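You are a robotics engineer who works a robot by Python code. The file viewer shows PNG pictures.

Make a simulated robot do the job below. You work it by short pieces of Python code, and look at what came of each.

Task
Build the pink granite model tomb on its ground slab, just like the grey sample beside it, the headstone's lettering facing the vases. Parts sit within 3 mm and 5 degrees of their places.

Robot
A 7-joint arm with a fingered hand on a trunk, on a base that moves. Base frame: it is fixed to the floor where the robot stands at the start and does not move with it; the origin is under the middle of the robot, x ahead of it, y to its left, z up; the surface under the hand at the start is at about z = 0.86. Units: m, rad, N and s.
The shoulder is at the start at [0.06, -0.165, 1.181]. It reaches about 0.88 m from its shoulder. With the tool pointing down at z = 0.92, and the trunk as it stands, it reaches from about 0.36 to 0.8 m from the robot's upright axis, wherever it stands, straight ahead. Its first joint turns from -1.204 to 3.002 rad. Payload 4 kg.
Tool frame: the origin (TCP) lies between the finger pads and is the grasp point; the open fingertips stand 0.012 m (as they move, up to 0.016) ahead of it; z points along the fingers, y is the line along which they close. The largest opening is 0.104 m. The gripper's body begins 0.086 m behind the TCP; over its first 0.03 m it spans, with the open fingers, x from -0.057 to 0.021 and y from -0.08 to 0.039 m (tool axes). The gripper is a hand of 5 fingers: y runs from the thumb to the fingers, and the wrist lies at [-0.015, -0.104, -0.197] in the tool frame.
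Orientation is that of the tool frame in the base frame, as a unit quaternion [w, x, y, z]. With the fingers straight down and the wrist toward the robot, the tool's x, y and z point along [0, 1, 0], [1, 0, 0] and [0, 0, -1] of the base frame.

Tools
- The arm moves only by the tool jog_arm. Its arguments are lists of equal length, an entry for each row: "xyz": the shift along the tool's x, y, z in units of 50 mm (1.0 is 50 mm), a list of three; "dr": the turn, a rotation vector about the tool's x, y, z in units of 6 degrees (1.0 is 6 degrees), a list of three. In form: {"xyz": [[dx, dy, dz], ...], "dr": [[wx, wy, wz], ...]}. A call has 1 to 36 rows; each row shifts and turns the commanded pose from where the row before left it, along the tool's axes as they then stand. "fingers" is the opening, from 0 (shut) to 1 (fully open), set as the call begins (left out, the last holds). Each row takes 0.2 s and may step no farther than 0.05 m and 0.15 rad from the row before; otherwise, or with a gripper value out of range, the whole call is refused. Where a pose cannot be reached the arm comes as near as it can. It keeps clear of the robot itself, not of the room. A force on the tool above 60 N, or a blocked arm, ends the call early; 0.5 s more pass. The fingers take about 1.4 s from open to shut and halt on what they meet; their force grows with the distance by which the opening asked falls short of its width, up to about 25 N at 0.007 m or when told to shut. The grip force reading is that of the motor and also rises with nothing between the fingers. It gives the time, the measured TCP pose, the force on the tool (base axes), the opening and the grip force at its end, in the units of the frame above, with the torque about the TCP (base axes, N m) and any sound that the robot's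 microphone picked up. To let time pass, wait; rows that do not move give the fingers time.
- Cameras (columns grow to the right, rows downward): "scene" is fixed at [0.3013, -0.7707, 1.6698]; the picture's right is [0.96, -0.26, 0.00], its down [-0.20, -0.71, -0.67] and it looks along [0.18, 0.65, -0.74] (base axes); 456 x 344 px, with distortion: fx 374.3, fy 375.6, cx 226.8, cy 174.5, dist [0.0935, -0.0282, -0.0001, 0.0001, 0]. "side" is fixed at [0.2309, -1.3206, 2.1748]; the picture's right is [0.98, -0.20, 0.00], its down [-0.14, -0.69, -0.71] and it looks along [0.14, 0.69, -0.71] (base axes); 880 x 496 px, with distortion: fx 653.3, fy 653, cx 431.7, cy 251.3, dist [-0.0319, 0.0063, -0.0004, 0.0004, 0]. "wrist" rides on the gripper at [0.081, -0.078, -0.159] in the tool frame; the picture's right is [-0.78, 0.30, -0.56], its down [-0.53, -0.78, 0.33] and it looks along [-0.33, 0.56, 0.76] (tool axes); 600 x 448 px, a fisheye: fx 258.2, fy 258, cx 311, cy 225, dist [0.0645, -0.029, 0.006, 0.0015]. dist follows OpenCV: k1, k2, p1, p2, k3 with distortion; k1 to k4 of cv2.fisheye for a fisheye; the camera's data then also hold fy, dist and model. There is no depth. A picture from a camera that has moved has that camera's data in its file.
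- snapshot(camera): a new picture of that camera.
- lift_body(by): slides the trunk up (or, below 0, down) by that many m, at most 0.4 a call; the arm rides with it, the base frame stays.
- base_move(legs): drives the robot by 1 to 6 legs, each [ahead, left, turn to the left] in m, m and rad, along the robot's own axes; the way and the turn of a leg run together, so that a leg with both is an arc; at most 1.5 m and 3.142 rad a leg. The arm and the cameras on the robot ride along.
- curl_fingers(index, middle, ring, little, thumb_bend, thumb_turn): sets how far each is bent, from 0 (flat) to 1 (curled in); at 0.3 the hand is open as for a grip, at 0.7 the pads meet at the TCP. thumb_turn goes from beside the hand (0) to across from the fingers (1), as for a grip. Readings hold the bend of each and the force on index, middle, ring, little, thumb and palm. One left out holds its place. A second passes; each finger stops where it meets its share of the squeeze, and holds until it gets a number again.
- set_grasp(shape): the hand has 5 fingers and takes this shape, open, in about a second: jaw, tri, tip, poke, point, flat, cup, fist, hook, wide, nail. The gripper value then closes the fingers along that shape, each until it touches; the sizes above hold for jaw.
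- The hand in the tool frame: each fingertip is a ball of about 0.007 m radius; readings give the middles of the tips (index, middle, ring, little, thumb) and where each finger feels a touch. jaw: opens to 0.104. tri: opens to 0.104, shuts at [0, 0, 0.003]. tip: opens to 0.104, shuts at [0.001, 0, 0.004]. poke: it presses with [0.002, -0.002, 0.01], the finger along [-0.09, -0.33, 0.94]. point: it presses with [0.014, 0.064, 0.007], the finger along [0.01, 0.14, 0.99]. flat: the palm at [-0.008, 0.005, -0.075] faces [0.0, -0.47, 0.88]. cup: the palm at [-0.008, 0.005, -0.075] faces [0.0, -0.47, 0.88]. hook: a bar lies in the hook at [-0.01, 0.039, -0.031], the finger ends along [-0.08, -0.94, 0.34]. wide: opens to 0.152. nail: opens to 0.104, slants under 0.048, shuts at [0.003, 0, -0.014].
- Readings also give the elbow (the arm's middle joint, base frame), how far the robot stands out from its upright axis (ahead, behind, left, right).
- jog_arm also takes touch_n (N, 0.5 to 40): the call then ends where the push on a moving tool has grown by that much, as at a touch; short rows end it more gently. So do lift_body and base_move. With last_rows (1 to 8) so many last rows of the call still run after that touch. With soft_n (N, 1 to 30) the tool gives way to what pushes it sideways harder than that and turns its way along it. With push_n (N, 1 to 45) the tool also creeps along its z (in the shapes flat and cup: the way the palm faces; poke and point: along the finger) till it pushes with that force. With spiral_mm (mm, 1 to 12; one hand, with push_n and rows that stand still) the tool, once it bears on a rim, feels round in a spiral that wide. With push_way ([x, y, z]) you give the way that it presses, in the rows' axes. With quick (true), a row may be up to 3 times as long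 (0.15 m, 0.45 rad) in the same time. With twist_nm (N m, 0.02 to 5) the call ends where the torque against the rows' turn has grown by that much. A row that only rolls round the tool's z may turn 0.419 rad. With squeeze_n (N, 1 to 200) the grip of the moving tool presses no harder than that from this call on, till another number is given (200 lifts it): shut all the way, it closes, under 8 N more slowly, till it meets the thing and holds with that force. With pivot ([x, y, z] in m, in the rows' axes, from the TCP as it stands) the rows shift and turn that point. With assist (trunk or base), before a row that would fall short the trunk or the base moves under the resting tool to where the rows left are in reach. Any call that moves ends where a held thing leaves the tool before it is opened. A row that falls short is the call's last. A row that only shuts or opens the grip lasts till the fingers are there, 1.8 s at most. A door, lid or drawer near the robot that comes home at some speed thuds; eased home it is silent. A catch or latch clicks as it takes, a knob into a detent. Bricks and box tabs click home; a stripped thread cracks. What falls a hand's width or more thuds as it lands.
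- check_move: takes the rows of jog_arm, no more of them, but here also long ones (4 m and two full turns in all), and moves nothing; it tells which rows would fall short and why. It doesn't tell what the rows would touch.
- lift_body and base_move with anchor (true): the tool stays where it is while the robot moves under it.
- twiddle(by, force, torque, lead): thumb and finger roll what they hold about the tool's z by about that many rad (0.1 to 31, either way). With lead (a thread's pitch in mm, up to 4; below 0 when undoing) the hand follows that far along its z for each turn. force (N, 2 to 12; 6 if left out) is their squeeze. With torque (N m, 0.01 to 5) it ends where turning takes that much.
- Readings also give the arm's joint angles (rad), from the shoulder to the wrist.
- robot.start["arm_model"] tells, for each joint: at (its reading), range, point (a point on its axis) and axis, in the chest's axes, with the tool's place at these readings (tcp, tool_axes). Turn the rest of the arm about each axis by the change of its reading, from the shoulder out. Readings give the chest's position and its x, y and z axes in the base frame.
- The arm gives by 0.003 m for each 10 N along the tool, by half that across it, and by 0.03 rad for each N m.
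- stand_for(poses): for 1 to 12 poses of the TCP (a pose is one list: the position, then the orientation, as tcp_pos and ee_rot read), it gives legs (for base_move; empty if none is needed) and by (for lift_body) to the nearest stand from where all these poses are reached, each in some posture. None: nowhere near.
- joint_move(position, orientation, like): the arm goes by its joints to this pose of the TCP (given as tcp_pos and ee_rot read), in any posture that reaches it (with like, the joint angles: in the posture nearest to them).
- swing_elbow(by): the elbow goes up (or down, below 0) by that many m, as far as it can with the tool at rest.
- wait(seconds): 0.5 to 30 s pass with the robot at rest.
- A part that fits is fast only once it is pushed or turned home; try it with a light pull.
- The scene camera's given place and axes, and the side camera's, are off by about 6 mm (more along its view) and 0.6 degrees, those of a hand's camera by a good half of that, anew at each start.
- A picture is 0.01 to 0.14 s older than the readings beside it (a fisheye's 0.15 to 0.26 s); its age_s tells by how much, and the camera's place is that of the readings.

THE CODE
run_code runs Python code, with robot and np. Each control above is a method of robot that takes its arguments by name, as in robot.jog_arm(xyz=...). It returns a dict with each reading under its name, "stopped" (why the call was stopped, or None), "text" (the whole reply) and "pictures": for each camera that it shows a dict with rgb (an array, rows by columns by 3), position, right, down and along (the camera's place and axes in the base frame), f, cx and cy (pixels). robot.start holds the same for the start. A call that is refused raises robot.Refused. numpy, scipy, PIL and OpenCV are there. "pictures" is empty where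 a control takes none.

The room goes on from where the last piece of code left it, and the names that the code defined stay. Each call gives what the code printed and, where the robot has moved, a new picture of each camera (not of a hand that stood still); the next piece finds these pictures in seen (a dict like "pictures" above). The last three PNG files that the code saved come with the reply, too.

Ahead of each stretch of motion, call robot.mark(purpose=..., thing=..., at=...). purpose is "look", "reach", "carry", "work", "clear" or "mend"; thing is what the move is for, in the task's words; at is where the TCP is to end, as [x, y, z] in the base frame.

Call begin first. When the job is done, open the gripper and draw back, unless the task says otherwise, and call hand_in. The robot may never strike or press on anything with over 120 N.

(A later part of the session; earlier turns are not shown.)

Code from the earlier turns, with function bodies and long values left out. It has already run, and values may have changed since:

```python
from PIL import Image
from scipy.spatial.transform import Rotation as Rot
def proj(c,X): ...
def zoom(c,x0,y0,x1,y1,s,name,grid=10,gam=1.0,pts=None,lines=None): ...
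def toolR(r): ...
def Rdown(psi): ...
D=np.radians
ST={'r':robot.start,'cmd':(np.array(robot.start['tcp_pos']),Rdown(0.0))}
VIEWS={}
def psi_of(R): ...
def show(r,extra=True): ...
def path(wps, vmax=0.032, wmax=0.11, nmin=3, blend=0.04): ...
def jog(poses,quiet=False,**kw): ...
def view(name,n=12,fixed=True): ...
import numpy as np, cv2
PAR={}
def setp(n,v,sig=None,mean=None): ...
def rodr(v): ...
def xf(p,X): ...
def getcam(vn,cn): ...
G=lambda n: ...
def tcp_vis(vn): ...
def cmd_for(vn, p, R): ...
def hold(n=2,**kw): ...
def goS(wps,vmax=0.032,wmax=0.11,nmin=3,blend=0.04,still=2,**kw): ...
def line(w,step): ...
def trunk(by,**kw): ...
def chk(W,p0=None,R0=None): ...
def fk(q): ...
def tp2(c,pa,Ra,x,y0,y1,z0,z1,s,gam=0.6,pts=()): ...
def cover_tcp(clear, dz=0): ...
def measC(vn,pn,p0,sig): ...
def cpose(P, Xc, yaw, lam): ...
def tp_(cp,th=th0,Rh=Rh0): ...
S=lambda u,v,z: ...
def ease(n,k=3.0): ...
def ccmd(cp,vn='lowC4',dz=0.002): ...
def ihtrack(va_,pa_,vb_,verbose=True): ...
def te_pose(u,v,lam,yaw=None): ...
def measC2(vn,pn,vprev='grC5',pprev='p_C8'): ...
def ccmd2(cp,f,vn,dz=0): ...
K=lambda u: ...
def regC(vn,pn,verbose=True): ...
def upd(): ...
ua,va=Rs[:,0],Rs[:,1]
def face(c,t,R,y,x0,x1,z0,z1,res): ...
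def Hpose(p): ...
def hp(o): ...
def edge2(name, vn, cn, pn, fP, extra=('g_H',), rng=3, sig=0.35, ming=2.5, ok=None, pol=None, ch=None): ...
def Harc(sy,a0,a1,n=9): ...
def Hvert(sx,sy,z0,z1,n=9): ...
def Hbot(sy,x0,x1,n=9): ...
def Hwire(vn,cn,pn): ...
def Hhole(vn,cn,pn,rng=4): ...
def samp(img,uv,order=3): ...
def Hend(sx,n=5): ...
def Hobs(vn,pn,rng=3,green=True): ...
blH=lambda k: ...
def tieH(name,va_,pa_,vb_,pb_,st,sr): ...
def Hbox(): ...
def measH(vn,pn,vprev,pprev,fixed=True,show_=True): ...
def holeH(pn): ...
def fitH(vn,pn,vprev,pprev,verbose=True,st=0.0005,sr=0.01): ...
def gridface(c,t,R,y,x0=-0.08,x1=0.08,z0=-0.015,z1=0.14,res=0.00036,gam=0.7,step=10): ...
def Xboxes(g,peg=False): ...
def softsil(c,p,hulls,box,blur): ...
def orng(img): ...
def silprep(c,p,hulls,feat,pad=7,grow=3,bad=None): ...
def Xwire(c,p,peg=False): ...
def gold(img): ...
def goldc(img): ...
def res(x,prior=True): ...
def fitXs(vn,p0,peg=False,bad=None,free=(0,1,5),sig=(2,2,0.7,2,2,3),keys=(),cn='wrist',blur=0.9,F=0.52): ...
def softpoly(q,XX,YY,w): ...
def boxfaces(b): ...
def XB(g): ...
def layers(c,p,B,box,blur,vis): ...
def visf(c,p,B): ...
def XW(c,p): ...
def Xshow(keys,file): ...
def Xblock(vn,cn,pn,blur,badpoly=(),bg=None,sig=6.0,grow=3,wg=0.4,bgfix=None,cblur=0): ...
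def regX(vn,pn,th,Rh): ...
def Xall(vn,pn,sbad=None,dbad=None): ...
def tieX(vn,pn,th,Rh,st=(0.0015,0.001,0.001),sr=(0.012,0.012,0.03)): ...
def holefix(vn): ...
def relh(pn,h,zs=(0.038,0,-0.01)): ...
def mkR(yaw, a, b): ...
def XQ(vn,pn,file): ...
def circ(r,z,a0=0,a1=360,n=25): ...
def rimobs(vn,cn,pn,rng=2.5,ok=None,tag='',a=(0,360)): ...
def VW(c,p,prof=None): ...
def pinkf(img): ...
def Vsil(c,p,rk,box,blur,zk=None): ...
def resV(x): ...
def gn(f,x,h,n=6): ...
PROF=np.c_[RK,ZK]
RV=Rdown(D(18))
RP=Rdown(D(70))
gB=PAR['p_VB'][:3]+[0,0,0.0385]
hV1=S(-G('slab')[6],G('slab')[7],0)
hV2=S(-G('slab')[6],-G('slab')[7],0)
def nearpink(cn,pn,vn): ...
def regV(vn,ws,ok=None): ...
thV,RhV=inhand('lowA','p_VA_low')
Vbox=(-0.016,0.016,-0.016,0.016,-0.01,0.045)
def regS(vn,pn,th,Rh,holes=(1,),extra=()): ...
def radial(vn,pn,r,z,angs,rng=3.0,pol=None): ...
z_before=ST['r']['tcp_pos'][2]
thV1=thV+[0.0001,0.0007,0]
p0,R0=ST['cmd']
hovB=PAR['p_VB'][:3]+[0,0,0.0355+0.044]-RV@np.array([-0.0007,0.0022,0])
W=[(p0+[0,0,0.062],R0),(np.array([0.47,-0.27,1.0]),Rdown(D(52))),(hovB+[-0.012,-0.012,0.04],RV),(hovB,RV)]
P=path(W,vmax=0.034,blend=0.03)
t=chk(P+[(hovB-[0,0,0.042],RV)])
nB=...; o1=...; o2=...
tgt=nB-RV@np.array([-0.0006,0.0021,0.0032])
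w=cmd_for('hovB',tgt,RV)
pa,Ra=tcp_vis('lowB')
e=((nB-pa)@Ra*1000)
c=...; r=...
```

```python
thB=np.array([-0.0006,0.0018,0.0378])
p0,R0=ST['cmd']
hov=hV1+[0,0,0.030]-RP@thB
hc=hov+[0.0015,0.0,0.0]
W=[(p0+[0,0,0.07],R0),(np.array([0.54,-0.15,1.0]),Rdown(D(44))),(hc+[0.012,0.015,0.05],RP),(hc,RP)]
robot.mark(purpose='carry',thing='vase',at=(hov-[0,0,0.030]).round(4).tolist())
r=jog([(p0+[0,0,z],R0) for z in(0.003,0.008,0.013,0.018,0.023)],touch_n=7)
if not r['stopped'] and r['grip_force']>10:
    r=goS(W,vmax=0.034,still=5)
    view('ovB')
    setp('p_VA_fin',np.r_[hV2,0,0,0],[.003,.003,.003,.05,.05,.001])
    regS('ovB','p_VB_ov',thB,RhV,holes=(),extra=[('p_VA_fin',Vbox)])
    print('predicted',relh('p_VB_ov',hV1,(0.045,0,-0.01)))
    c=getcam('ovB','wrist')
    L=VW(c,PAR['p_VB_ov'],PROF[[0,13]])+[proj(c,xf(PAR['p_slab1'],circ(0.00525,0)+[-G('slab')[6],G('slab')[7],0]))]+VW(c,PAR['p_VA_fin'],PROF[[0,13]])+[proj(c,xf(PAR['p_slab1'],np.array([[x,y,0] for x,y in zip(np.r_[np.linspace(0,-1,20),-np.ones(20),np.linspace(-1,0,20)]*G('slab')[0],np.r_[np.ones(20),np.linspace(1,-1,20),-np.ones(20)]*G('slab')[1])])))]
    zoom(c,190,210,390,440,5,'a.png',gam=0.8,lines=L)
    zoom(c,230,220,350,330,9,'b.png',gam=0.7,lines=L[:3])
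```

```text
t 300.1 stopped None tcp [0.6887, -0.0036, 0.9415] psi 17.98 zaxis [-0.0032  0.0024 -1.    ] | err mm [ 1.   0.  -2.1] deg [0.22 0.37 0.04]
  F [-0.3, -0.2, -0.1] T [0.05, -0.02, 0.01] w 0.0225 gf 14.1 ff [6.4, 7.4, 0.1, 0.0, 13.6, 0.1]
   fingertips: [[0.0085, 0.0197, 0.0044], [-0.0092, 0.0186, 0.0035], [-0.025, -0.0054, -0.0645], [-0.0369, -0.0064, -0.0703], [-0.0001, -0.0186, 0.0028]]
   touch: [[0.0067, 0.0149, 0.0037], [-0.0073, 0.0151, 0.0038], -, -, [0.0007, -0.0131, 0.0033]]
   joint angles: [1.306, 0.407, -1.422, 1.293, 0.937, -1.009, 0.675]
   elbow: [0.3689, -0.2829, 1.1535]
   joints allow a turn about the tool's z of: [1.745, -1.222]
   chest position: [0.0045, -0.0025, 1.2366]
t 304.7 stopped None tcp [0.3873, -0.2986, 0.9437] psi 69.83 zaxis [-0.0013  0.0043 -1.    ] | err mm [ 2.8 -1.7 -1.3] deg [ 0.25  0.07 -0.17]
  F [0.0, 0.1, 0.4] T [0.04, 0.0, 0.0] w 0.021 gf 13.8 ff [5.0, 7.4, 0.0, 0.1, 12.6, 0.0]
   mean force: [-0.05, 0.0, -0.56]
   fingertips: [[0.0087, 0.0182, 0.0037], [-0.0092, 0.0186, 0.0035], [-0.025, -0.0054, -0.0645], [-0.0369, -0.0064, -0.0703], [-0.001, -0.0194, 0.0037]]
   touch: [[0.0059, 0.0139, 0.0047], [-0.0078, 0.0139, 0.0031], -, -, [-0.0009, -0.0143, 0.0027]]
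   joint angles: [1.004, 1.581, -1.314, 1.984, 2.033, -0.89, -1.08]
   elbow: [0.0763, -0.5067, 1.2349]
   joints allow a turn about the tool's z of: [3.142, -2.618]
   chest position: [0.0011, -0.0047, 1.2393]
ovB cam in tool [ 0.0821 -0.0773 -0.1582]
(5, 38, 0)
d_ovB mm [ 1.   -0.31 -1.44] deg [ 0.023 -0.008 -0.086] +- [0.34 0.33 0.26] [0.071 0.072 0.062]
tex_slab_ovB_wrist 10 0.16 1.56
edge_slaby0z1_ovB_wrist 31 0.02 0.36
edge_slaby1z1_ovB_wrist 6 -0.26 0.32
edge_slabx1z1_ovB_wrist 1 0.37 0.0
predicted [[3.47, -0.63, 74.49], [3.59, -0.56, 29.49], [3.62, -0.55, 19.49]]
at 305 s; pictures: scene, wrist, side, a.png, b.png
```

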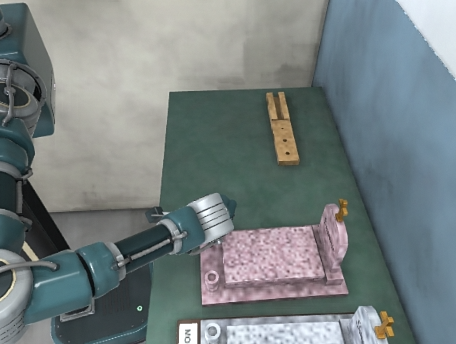

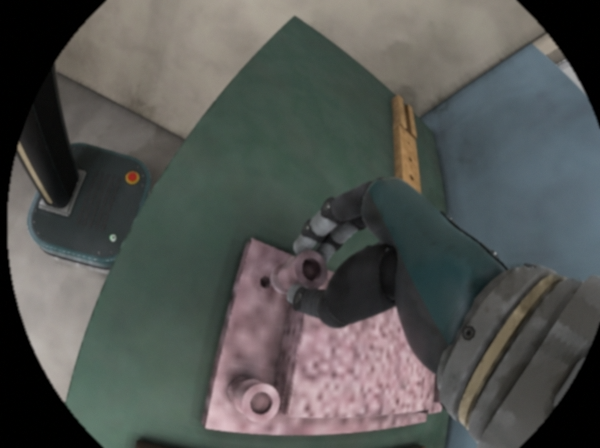

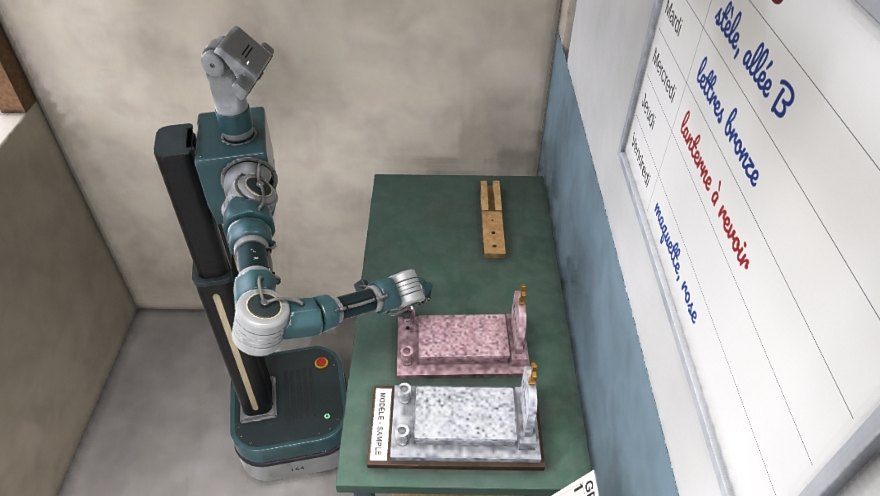

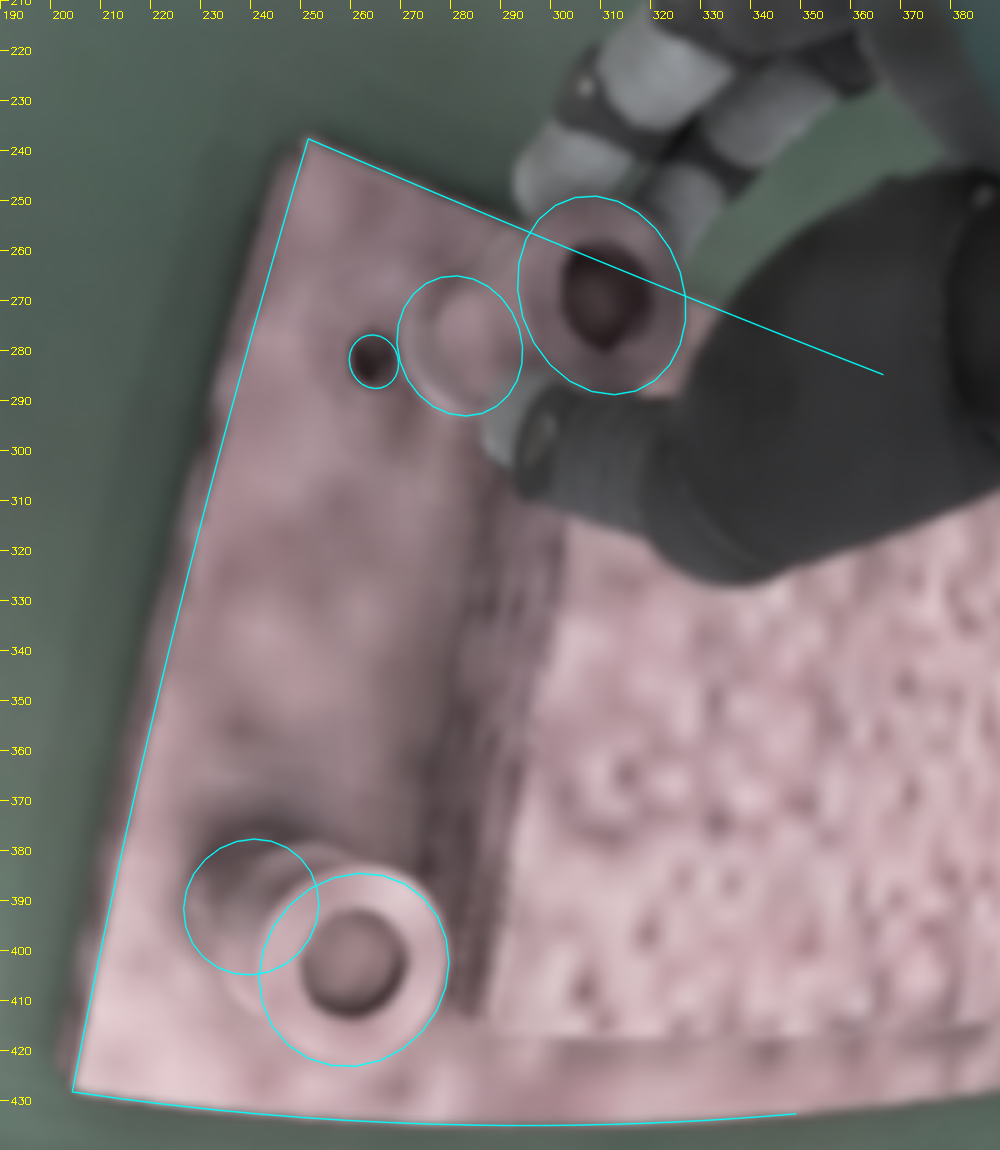

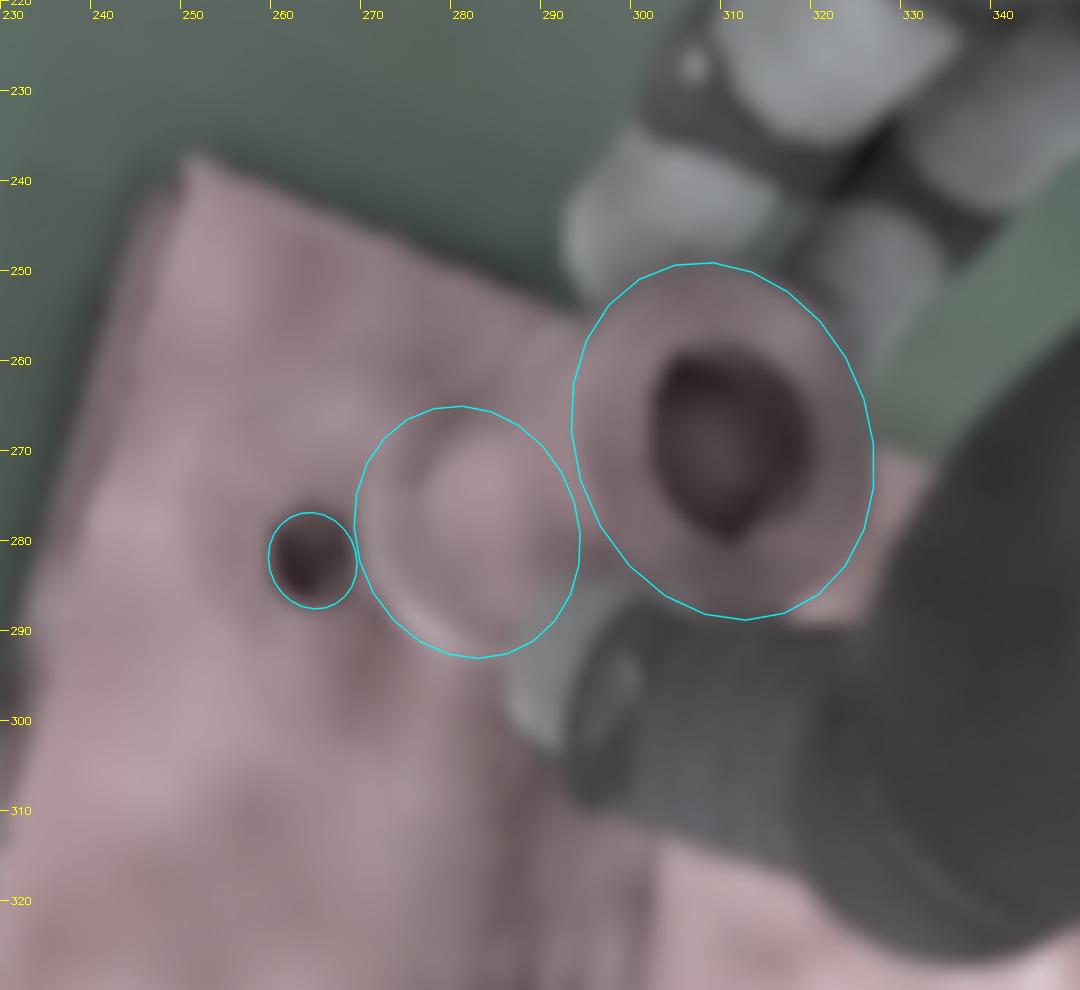

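```python
for nm,r_,z_,angs,pol in(('foot',0.0125,0.0,np.arange(-130,50,15),None),('inner',0.008,0.045,np.arange(0,360,20),1)):
    o=radial('ovB','p_VB_ov',r_,z_,angs,pol=pol); print(nm,' '.join('%5.1f'%x for x in o[:,1]),'|',' '.join('%d'%x for x in o[:,2]))
p0,R0=ST['cmd']
dlt=-0.0034*ua+0.0006*va+np.array([0,0,-0.0125])
r=goS([(p0+dlt,R0)],vmax=0.006,still=5)
view('ovBb')
regS('ovBb','p_VB_ovb',thB,RhV,holes=(),extra=[('p_VA_fin',Vbox)])
print('predicted',relh('p_VB_ovb',hV1,(0.045,0,-0.01)))
o=radial('ovBb','p_VB_ovb',0.0125,0,np.arange(-130,50,15)); print(' '.join('%5.1f'%x for x in o[:,1]),'|',' '.join('%d'%x for x in o[:,2]))
c=getcam('ovBb','wrist')
L=VW(c,PAR['p_VB_ovb'],PROF[[0,13]])+[proj(c,xf(PAR['p_slab1'],circ(0.00525,0)+[-G('slab')[6],G('slab')[7],0]))]+[proj(c,xf(PAR['p_slab1'],np.array([[x,y,0] for x,y in zip(np.r_[np.linspace(0,-1,20),-np.ones(20),np.linspace(-1,0,20)]*G('slab')[0],np.r_[np.ones(20),np.linspace(1,-1,20),-np.ones(20)]*G('slab')[1])])))]
zoom(c,230,220,350,330,9,'b.png',gam=0.7,lines=L)
```

```text
foot  -1.0   0.5  -2.6  -0.2  -0.3  -0.4   0.1  -0.1  -0.6  -2.6  -1.6  -0.8 | 11 19 24 33 40 29 46 40 17 13 15 11
inner   0.0   0.1  -0.1  -0.5   0.2   0.5   0.7   0.7   0.6   0.6   0.5  -0.4   0.2   0.6   0.5   0.5   0.1  -0.2 | 29 33 26 18 19 24 18 13 12 12 14 18 15 15 20 19 18 25
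t 306.8 stopped None tcp [0.3811, -0.2955, 0.9318] psi 69.83 zaxis [-0.0013  0.0043 -1.    ] | err mm [-0.2  0.2 -0.7] deg [ 0.25  0.07 -0.17]
  F [0.0, 0.1, -0.6] T [0.03, -0.01, -0.02] w 0.0211 gf 13.8 ff [5.5, 7.4, 0.0, 0.0, 12.9, 0.0]
   mean force: [0.13, 0.06, -0.62]
   fingertips: [[0.0087, 0.0182, 0.0037], [-0.0092, 0.0186, 0.0035], [-0.025, -0.0054, -0.0645], [-0.0369, -0.0064, -0.0703], [-0.001, -0.0194, 0.0037]]
   touch: [[0.0059, 0.0138, 0.0044], [-0.0075, 0.0136, 0.0038], -, -, [-0.0013, -0.0138, 0.0027]]
   joint angles: [0.979, 1.583, -1.332, 1.995, 2.025, -0.852, -1.093]
   elbow: [0.0749, -0.503, 1.2356]
   joints allow a turn about the tool's z of: [0.524, -2.618]
   chest position: [0.001, -0.0047, 1.2393]
ovBb cam in tool [ 0.0811 -0.0776 -0.1593]
(4, 36, 0)
d_ovBb mm [-0.51 -0.09 -1.02] deg [ 0.043 -0.024 -0.061] +- [0.33 0.32 0.27] [0.073 0.072 0.065]
tex_slab_ovBb_wrist 8 0.01 0.84
edge_slaby0z1_ovBb_wrist 31 -0.02 0.35
edge_slaby1z1_ovBb_wrist 4 0.24 0.25
edge_slabx1z1_ovBb_wrist 1 0.44 0.0
predicted [[-3.27, 0.78, 62.55], [-3.15, 0.92, 17.55], [-3.12, 0.94, 7.55]]
 -0.9   0.3  -0.0  -0.4  -0.8  -0.9  -0.5  -0.6  -0.5  -0.2   0.3  -0.4 | 11 25 34 28 30 30 28 25 21 13 8 5
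at 307 s; pictures: scene, wrist, side, b.png
```

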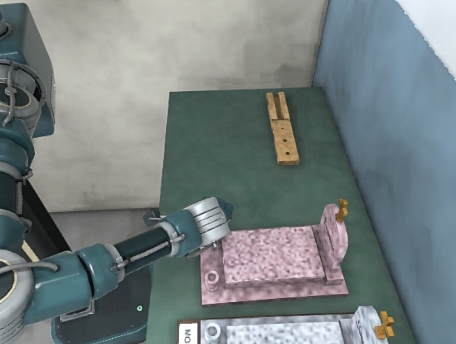

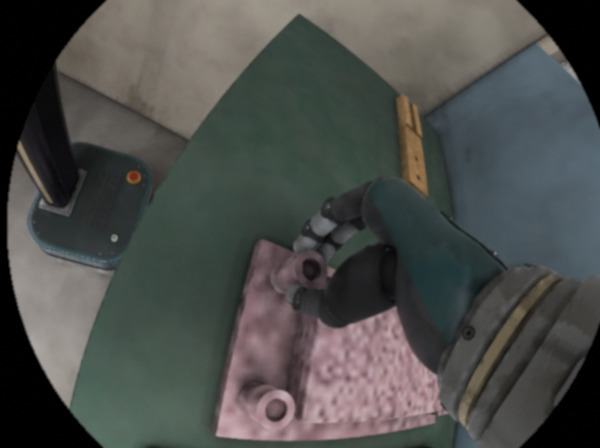

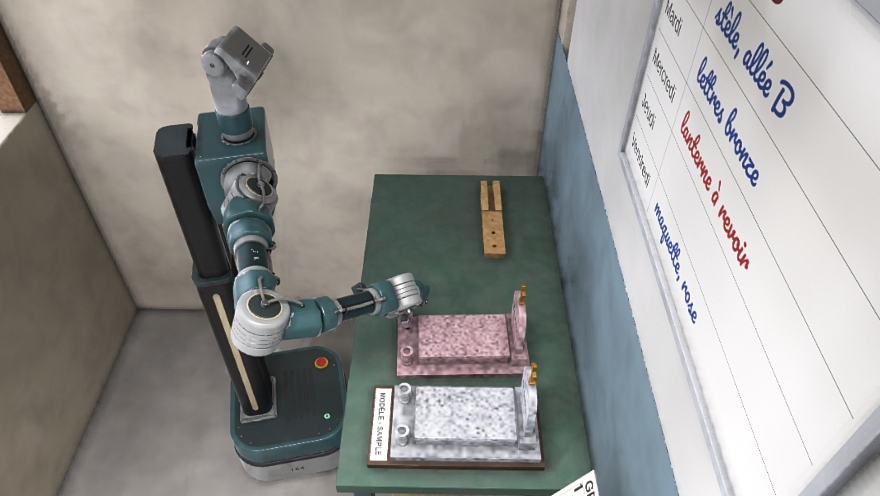

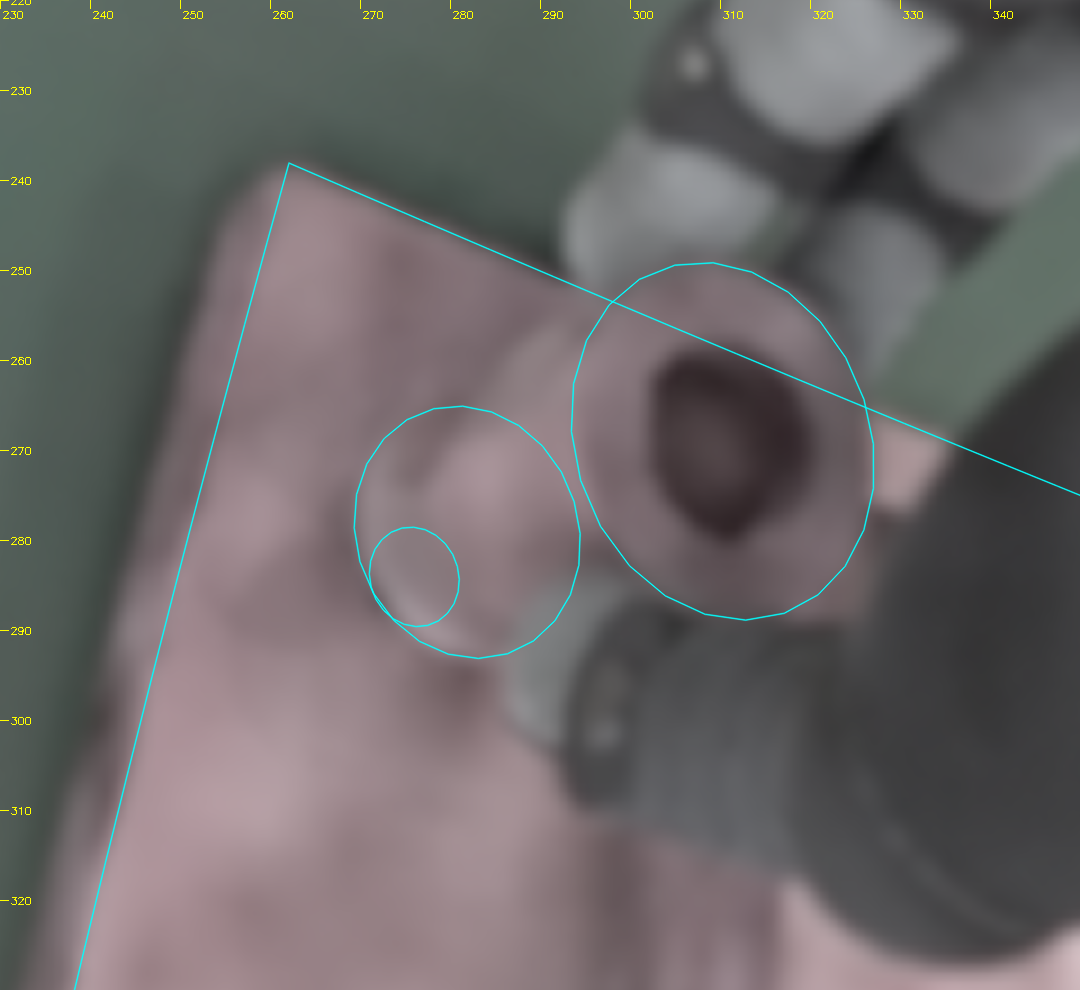

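```python
AM=robot.start['arm_model']
def fk(q):
    R=np.eye(3); t=np.zeros(3); ax=[];pt=[]
    for i in range(7):
        a=R@np.array(AM['axis'][i]); p=R@np.array(AM['point'][i])+t; ax.append(a);pt.append(p)
        Ri=rodr(a/np.linalg.norm(a)*(q[i]-AM['at'][i])); R=Ri@R; t=Ri@(t-p)+p
    P=R@np.array(AM['tcp'])+t; J=np.array([np.r_[np.cross(a,P-p),a] for a,p in zip(ax,pt)]).T
    return P,J,np.array(ax),np.array(pt)
def qof(r): return np.array(r['joint_angles'] if 'joint_angles' in r else r['joint angles'])
print([k for k in ST['r'].keys()])
pairs=[('ovB','ovBb'),('ovX','ovXb'),('hovB','lowB'),('hovA','lowA'),('hovX','lowX'),('ovH','ovHb'),('ovHb','ovHc'),('ovQ','ovQb'),('ovQb','ovQc'),('ovS2','ovS2b'),('ovS1','ovS1b'),('ovS1b','ovS1c'),('ovS1c','ovS1d'),('ovS1d','ovS1e'),('ovK2','ovK2b'),('ovK2b','ovK2c'),('ovK2c','ovK2d')]
for a,b in pairs:
    A,B=VIEWS[a],VIEWS[b]; pa,Ra=tcp_vis(a); pb,Rb=tcp_vis(b)
    dc=np.r_[B['cmd'][0]-A['cmd'][0],Rot.from_matrix(B['cmd'][1]@A['cmd'][1].T).as_rotvec()]; dv=np.r_[pb-pa,Rot.from_matrix(Rb@Ra.T).as_rotvec()]
    qa,qb=qof(A['r']),qof(B['r']); P,J,ax,pt=fk((qa+qb)/2); dq=qb-qa
    print(a,b,'cmd',(dc*1000).round(1),'\n   vis-cmd',((dv-dc)*1000).round(1),'Jdq-cmd',((J@dq-dc)*1000).round(1),'dq',(dq*1000).round(0),'dchest',((np.array(B['r']['chest_position'])-A['r']['chest_position'])*1000).round(1))
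P,J,ax,pt=fk(qof(ST['r'])); print((J*1000).round(0))
```

```text
['stopped', 'text', 'time_s', 'tcp_pos', 'ee_rot', 'contact_force', 'mean force', 'torque', 'gripper_width', 'grip_force', 'shape', 'bend', 'finger forces', 'fingertips', 'touch', 'joint angles', 'elbow', "joints allow a turn about the tool's z of", 'trunk travel left (down, up)', 'robot x, y, heading', 'stands out', 'chest position', 'chest axes', 'pictures']
Traceback (most recent call last):
  File "code178", line 16, in <module>
    print(a,b,'cmd',(dc*1000).round(1),'\n   vis-cmd',((dv-dc)*1000).round(1),'Jdq-cmd',((J@dq-dc)*1000).round(1),'dq',(dq*1000).round(0),'dchest',((np.array(B['r']['chest_position'])-A['r']['chest_position'])*1000).round(1))
                                                                                                                                                              ~~~~~~^^^^^^^^^^^^^^^^^^
KeyError: 'chest_position'
at 307 s; pictures: none, as the robot has not moved
```

```python
for a,b in pairs:
    A,B=VIEWS[a],VIEWS[b]; pa,Ra=tcp_vis(a); pb,Rb=tcp_vis(b)
    dc=np.r_[B['cmd'][0]-A['cmd'][0],Rot.from_matrix(B['cmd'][1]@A['cmd'][1].T).as_rotvec()]; dv=np.r_[pb-pa,Rot.from_matrix(Rb@Ra.T).as_rotvec()]
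    qa,qb=qof(A['r']),qof(B['r']); P,J,ax,pt=fk((qa+qb)/2); dq=qb-qa
    print(a,b,'cmd',(dc*1000).round(1),'\n   vis-cmd',((dv-dc)*1000).round(1),'Jdq-cmd',((J@dq-dc)*1000).round(1),'dq',(dq*1000).round(0),'dchest',((np.array(B['r']['chest position'])-A['r']['chest position'])*1000).round(1))
P,J,ax,pt=fk(qof(ST['r'])); print((J*1000).round(0))
```

```text
ovB ovBb cmd [ -3.2   1.2 -12.5   0.    0.    0. ] 
   vis-cmd [-3.1  1.4  0.6  1.5 -0.3  0.3] Jdq-cmd [-3.1  1.5  0.2  0.3  1.2  1.2] dq [-25.   2. -18.  11.  -8.  38. -13.] dchest [-0.1  0.   0. ]
ovX ovXb cmd [  0.5  -3.3 -19.7 -15.  -18.4  51.4] 
   vis-cmd [-0.1  0.5 -0.8 -5.6  0.2 -6.5] Jdq-cmd [-0.3  0.3 -0.7 -6.  -0.3 -5.8] dq [-47.  16.  -5.  11. -14.  75. -35.] dchest [ 0.  -0.1  0. ]
hovB lowB cmd [  0.3  -1.2 -39.2  -1.4  -3.2  -1. ] 
   vis-cmd [ 0.9 -0.1 -0.5  2.8  3.8  0.1] Jdq-cmd [-0.3 -0.5  1.2  1.4  5.3  2.1] dq [-42.  -9. -41. -38. -27.  73.  12.] dchest [-0.4 -0.1 -2.7]
hovA lowA cmd [ -2.9  -2.  -39.8  10.5   5.4   6.7] 
   vis-cmd [-0.   0.5 -1.3  3.9  2.5  4.8] Jdq-cmd [ 0.8  0.3 -0.8  3.1  1.5  8.2] dq [-68. -10.  -5. -48. -23.  79. -23.] dchest [0. 0. 0.]
hovX lowX cmd [  0.7  -1.9 -39.6   4.2   5.    9.7] 
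   vis-cmd [-0.8 -0.2 -1.  -2.7 -2.6 -1.8] Jdq-cmd [-0.1  0.4 -0.7 -1.6 -3.  -3. ] dq [-63. -20. -12. -65. -43.  72.   2.] dchest [-0.1  0.   0. ]
ovH ovHb cmd [  0.    1.  -10.6   8.3   3.   -2.7] 
   vis-cmd [-0.2  3.7 -1.3 -2.7  1.3  3.5] Jdq-cmd [-0.1  2.6 -1.5 -0.1 -1.7  3.1] dq [-23.  -7.  -3.  -4.  -5.  25.  10.] dchest [ 0.2  1.9 -0.2]
ovHb ovHc cmd [-0.1 -3.6  3.8  0.   0.   0. ] 
   vis-cmd [-0.7 -1.5 -1.3  0.2 -1.7 -0.2] Jdq-cmd [-0.5 -0.7 -0.9 -0.3 -0.1 -0.8] dq [  0.   5.   8.  -5.  10.  -5. -15.] dchest [-0.8 -1.1  0. ]
ovQ ovQb cmd [ -2.2  -0.3  -8.4  -9.5 -10.3  16.8] 
   vis-cmd [-0.7 -1.3 -0.1  0.8 -0.7  1.6] Jdq-cmd [-1.4 -1.1 -0.6 -1.  -0.   0.7] dq [-25.   9.  -2.   9. -14.  35.  -3.] dchest [0. 0. 0.]
ovQb ovQc cmd [ 0.6  1.4 -1.  -0.8 -0.  -9. ] 
   vis-cmd [ 0.4  1.2 -1.1  0.3  1.2  7.4] Jdq-cmd [-0.4  0.9 -1.9 -0.2  2.8  1.6] dq [ -2.  -7.  -2.   0. -14.  -5.  17.] dchest [-0.1  0.   0. ]
ovS2 ovS2b cmd [  0.2  -2.4 -15.  -31.4   5.4 -19.5] 
   vis-cmd [ 2.1  0.3 -0.2 -4.   2.7 -2. ] Jdq-cmd [ 2.2 -0.6  0.1 -2.3  1.8 -2.8] dq [-27. -34. -24.  -9. -86. -19.  68.] dchest [0.  0.  0.2]
ovS1 ovS1b cmd [  -0.3   -2.6    9.6 -101.9   10.   -10.2] 
   vis-cmd [ 0.5 -0.4 -2.1 -1.9  2.1  3. ] Jdq-cmd [-0.6 -1.2 -1.9 -4.9  2.   2.4] dq [  24.  -19.   -9.   32. -105.  -94.   29.] dchest [ 1.3 -1.  -0.7]
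ovS1b ovS1c cmd [ -0.2  -1.   -9.3  68.1 -13.5 -14.1] 
   vis-cmd [ 0.8 -0.1  0.   0.8  0.6  3.6] Jdq-cmd [ 0.8  0.   1.   0.8 -4.   3. ] dq [-31.  16.  13. -20.  47.  70.   6.] dchest [0. 0. 0.]
ovS1c ovS1d cmd [-1.  -0.5 -1.4  3.6 -0.5 26.2] 
   vis-cmd [-1.2 -0.2 -0.7 -2.4  3.1 -7.3] Jdq-cmd [-0.7  0.3 -1.4 -0.1  4.8 -6. ] dq [ -6.   5.   0.  -3.  18.  16. -28.] dchest [0. 0. 0.]
ovS1d ovS1e cmd [ 1.   0.4  0.2 -0.2 -2.8 -6.9] 
   vis-cmd [-0.5 -0.1 -0.4  0.3  2.8  7.1] Jdq-cmd [-0.5  0.8 -0.4  1.   2.8  8.7] dq [ 0. -2.  0.  0.  0.  0.  0.] dchest [0. 0. 0.]
ovK2 ovK2b cmd [ 0.4  1.6 -4.3  0.1  1.   5. ] 
   vis-cmd [ 0.8 -0.7 -0.5 -0.1 -0.6  3. ] Jdq-cmd [ 1.6  0.3 -0.5 -0.7 -2.2  5.5] dq [ -6. -11.   0.  -8.  -4.   2. -12.] dchest [0.1 0.  0. ]
ovK2b ovK2c cmd [-0.8  0.7 -1.2  0.1  0.7 -3. ] 
   vis-cmd [ 0.3  0.1 -0.7  0.1 -0.1  3.3] Jdq-cmd [-0.4  0.3 -0.3  0.9  1.   4.3] dq [-5.  2.  0.  5.  2.  3.  0.] dchest [-0.1  0.1  0. ]
ovK2c ovK2d cmd [ 0.   0.3  3.   0.   0.  43.6] 
   vis-cmd [-0.2  1.   0.8  3.2  1.3 -7.3] Jdq-cmd [-0.9  1.1  0.3  3.2  2.1 -9.5] dq [  9.  -9.   3.  -9.  -2. -31. -21.] dchest [ 0.  -0.1  0. ]
[[  306.  -106.   307.  -201.   -46.   218.   -29.]
 [    1.  -436.     0.   390.   163.    25.    23.]
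 [  320.    73.   321.    71.    79.    37.     9.]
 [    0.  -558.   -10.   346.   859.   187.   207.]
 [-1000.    -3. -1000.     7.   399.  -827.   561.]
 [    4.  -830.    11.   938.  -320.  -531.  -801.]]
at 307 s; pictures: none, as the robot has not moved
```

```python
p0,R0=ST['cmd']
dlt=0.0020*ua-0.0005*va+np.array([0,0,-0.002])
r=jog(line((p0+dlt,R0),0.001)+[(p0+dlt,R0)]*5)
view('ovBc')
regS('ovBc','p_VB_ovc',thB,RhV,holes=(),extra=[('p_VA_fin',Vbox)])
print('predicted',relh('p_VB_ovc',hV1,(0.045,0,-0.01)))
o=radial('ovBc','p_VB_ovc',0.0125,0,np.arange(-130,50,15)); print(' '.join('%5.1f'%x for x in o[:,1]),'|',' '.join('%d'%x for x in o[:,2]))
c=getcam('ovBc','wrist')
L=VW(c,PAR['p_VB_ovc'],PROF[[0,13]])+[proj(c,xf(PAR['p_slab1'],circ(0.00525,0)+[-G('slab')[6],G('slab')[7],0]))]+[proj(c,xf(PAR['p_slab1'],np.array([[x,y,0] for x,y in zip(np.r_[np.linspace(0,-1,20),-np.ones(20),np.linspace(-1,0,20)]*G('slab')[0],np.r_[np.ones(20),np.linspace(1,-1,20),-np.ones(20)]*G('slab')[1])])))]
zoom(c,230,220,350,330,9,'b.png',gam=0.7,lines=L)
```

```text
t 308.5 stopped None tcp [0.3821, -0.2972, 0.9303] psi 69.83 zaxis [-0.0013  0.0043 -1.    ] | err mm [-1.1 -0.7 -0.2] deg [ 0.25  0.07 -0.17]
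  F [0.6, 0.7, -0.4] T [-0.01, -0.01, 0.0] w 0.0211 gf 14.2 ff [5.5, 7.3, 0.0, 0.0, 13.0, 0.0]
   mean force: [0.12, -0.09, -0.55]
   fingertips: [[0.0087, 0.0182, 0.0037], [-0.0092, 0.0186, 0.0035], [-0.025, -0.0054, -0.0645], [-0.0369, -0.0064, -0.0703], [-0.001, -0.0194, 0.0037]]
   touch: [[0.0058, 0.0146, 0.0033], [-0.0075, 0.0136, 0.0038], -, -, [-0.0008, -0.0136, 0.0031]]
   joint angles: [0.979, 1.58, -1.332, 1.988, 2.026, -0.853, -1.098]
   elbow: [0.0782, -0.5038, 1.235]
   joints allow a turn about the tool's z of: [0.524, -2.618]
   chest position: [0.0011, -0.0047, 1.2393]
ovBc cam in tool [ 0.0811 -0.0765 -0.1598]
(4, 37, 0)
d_ovBc mm [-0.18  0.51 -1.6 ] deg [ 0.014 -0.043 -0.029] +- [0.32 0.32 0.26] [0.073 0.071 0.064]
tex_slab_ovBc_wrist 8 0.1 0.92
edge_slaby0z1_ovBc_wrist 31 -0.01 0.31
edge_slaby1z1_ovBc_wrist 5 0.38 0.68
edge_slabx1z1_ovBc_wrist 1 0.07 0.0
predicted [[-1.44, -0.18, 62.07], [-1.3, -0.01, 17.07], [-1.26, 0.03, 7.07]]
 -0.8   0.3  -0.1  -0.3  -0.6  -0.9  -0.7  -0.7  -0.6  -0.4   2.7  -0.1 | 14 20 36 34 25 34 39 28 24 14 8 7
at 309 s; pictures: scene, wrist, side, b.png
```

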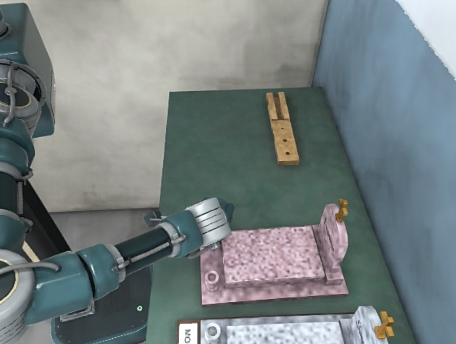

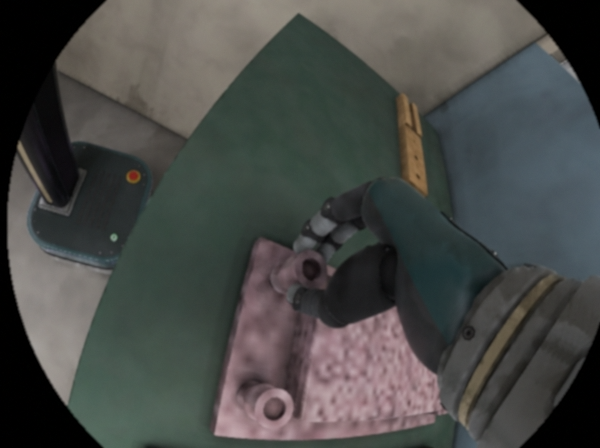

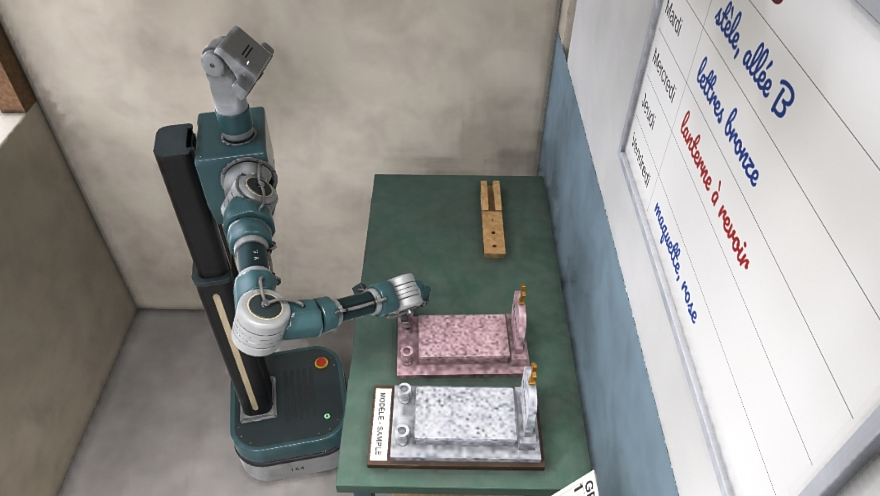

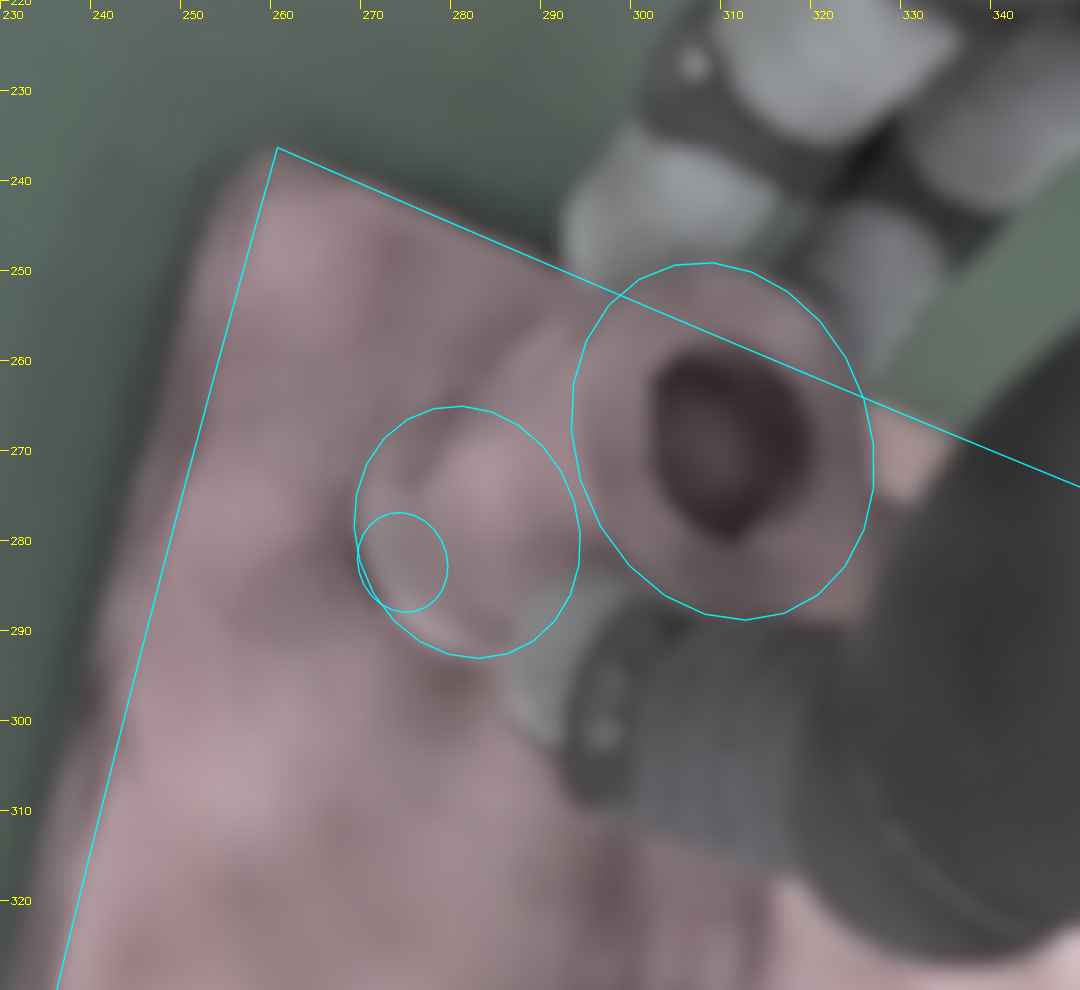

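```python
z_before=ST['r']['tcp_pos'][2]
r=trunk(-0.020,touch_n=3.5)
print('went',(z_before-r['tcp_pos'][2])*1000)
r=robot.wait(seconds=0.5); ST['r']=r; show(r)
view('dnB')
regS('dnB','p_VB_dn',thB,RhV,holes=(),extra=[('p_VA_fin',Vbox)]); print('predicted',relh('p_VB_dn',hV1,(0.045,0,-0.01)))
c=getcam('dnB','wrist')
zoom(c,230,220,350,330,9,'a.png',gam=0.7,lines=VW(c,np.r_[hV1,0,0,0],PROF[[0,13]]),pts=proj(c,hV1[None]))
c=getcam('dnB','side'); o1=zoom(c,385,300,425,345,14,None,lines=VW(c,np.r_[hV1,0,0,0],PROF[[0,7,13]])); o2=zoom(c,385,300,425,345,14,None); Image.fromarray(np.hstack([o1,o2])).save('b.png')
```

```text
t 310.3 stopped the force on the tool changed by as much as was asked; the commanded pose is now the measured one tcp [0.3839, -0.2969, 0.916] psi 69.83 zaxis [-0.0016  0.0023 -1.    ] | err mm [ 0.7 -0.4 -0.2] deg [ 0.13  0.09 -0.17]
  F [-0.4, -0.6, -0.6] T [-0.04, 0.02, -0.03] w 0.0211 gf 14.2 ff [6.2, 7.1, 0.0, 0.0, 13.6, 0.0]
   fingertips: [[0.0087, 0.0182, 0.0037], [-0.0089, 0.0176, 0.0047], [-0.025, -0.0054, -0.0645], [-0.0369, -0.0064, -0.0703], [-0.0004, -0.0195, 0.0033]]
   touch: [[0.0062, 0.0143, 0.0038], [-0.0073, 0.0145, 0.0044], -, -, [0.0006, -0.0142, 0.0032]]
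   joint angles: [0.979, 1.574, -1.332, 1.983, 2.026, -0.855, -1.096]
   elbow: [0.0777, -0.5032, 1.2183]
   chest position: [0.0016, -0.0055, 1.2245]
   stopped: the force on the tool changed by as much as was asked; the commanded pose is now the measured one
went 14.29999999999998
t 310.8 stopped None tcp [0.3839, -0.2969, 0.916] psi 69.83 zaxis [-0.0016  0.0023 -1.    ] | err mm [ 0.7 -0.4 -0.2] deg [ 0.13  0.09 -0.17]
  F [-0.2, -1.1, -0.4] T [-0.01, -0.05, 0.03] w 0.0211 gf 14.6 ff [6.2, 7.1, 0.0, 0.0, 13.6, 0.1]
   mean force: [-0.22, -0.64, 0.03]
   fingertips: [[0.0087, 0.0182, 0.0037], [-0.0089, 0.0176, 0.0047], [-0.025, -0.0054, -0.0645], [-0.0369, -0.0064, -0.0703], [-0.0004, -0.0195, 0.0033]]
   touch: [[0.0073, 0.0133, 0.0043], [-0.0072, 0.0138, 0.0041], -, -, [-0.0006, -0.0143, 0.0029]]
   joint angles: [0.979, 1.576, -1.332, 1.984, 2.025, -0.855, -1.096]
   elbow: [0.074, -0.5063, 1.2191]
   chest position: [0.0015, -0.0056, 1.2245]
dnB cam in tool [ 0.082  -0.0781 -0.1582]
(3, 23, 0)
d_dnB mm [ 0.35 -0.16 -0.7 ] deg [-0.077  0.058 -0.056] +- [0.35 0.32 0.31] [0.071 0.086 0.068]
tex_slab_dnB_wrist 6 -0.13 0.78
edge_slaby0z1_dnB_wrist 17 0.06 0.4
edge_slaby1z1_dnB_wrist 5 -0.14 0.35
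edge_slabx1z1_dnB_wrist 1 0.49 0.0
predicted [[-0.09, 0.12, 46.21], [0.08, 0.24, 1.21], [0.12, 0.26, -8.79]]
at 311 s; pictures: scene, wrist, side, a.png, b.png
```

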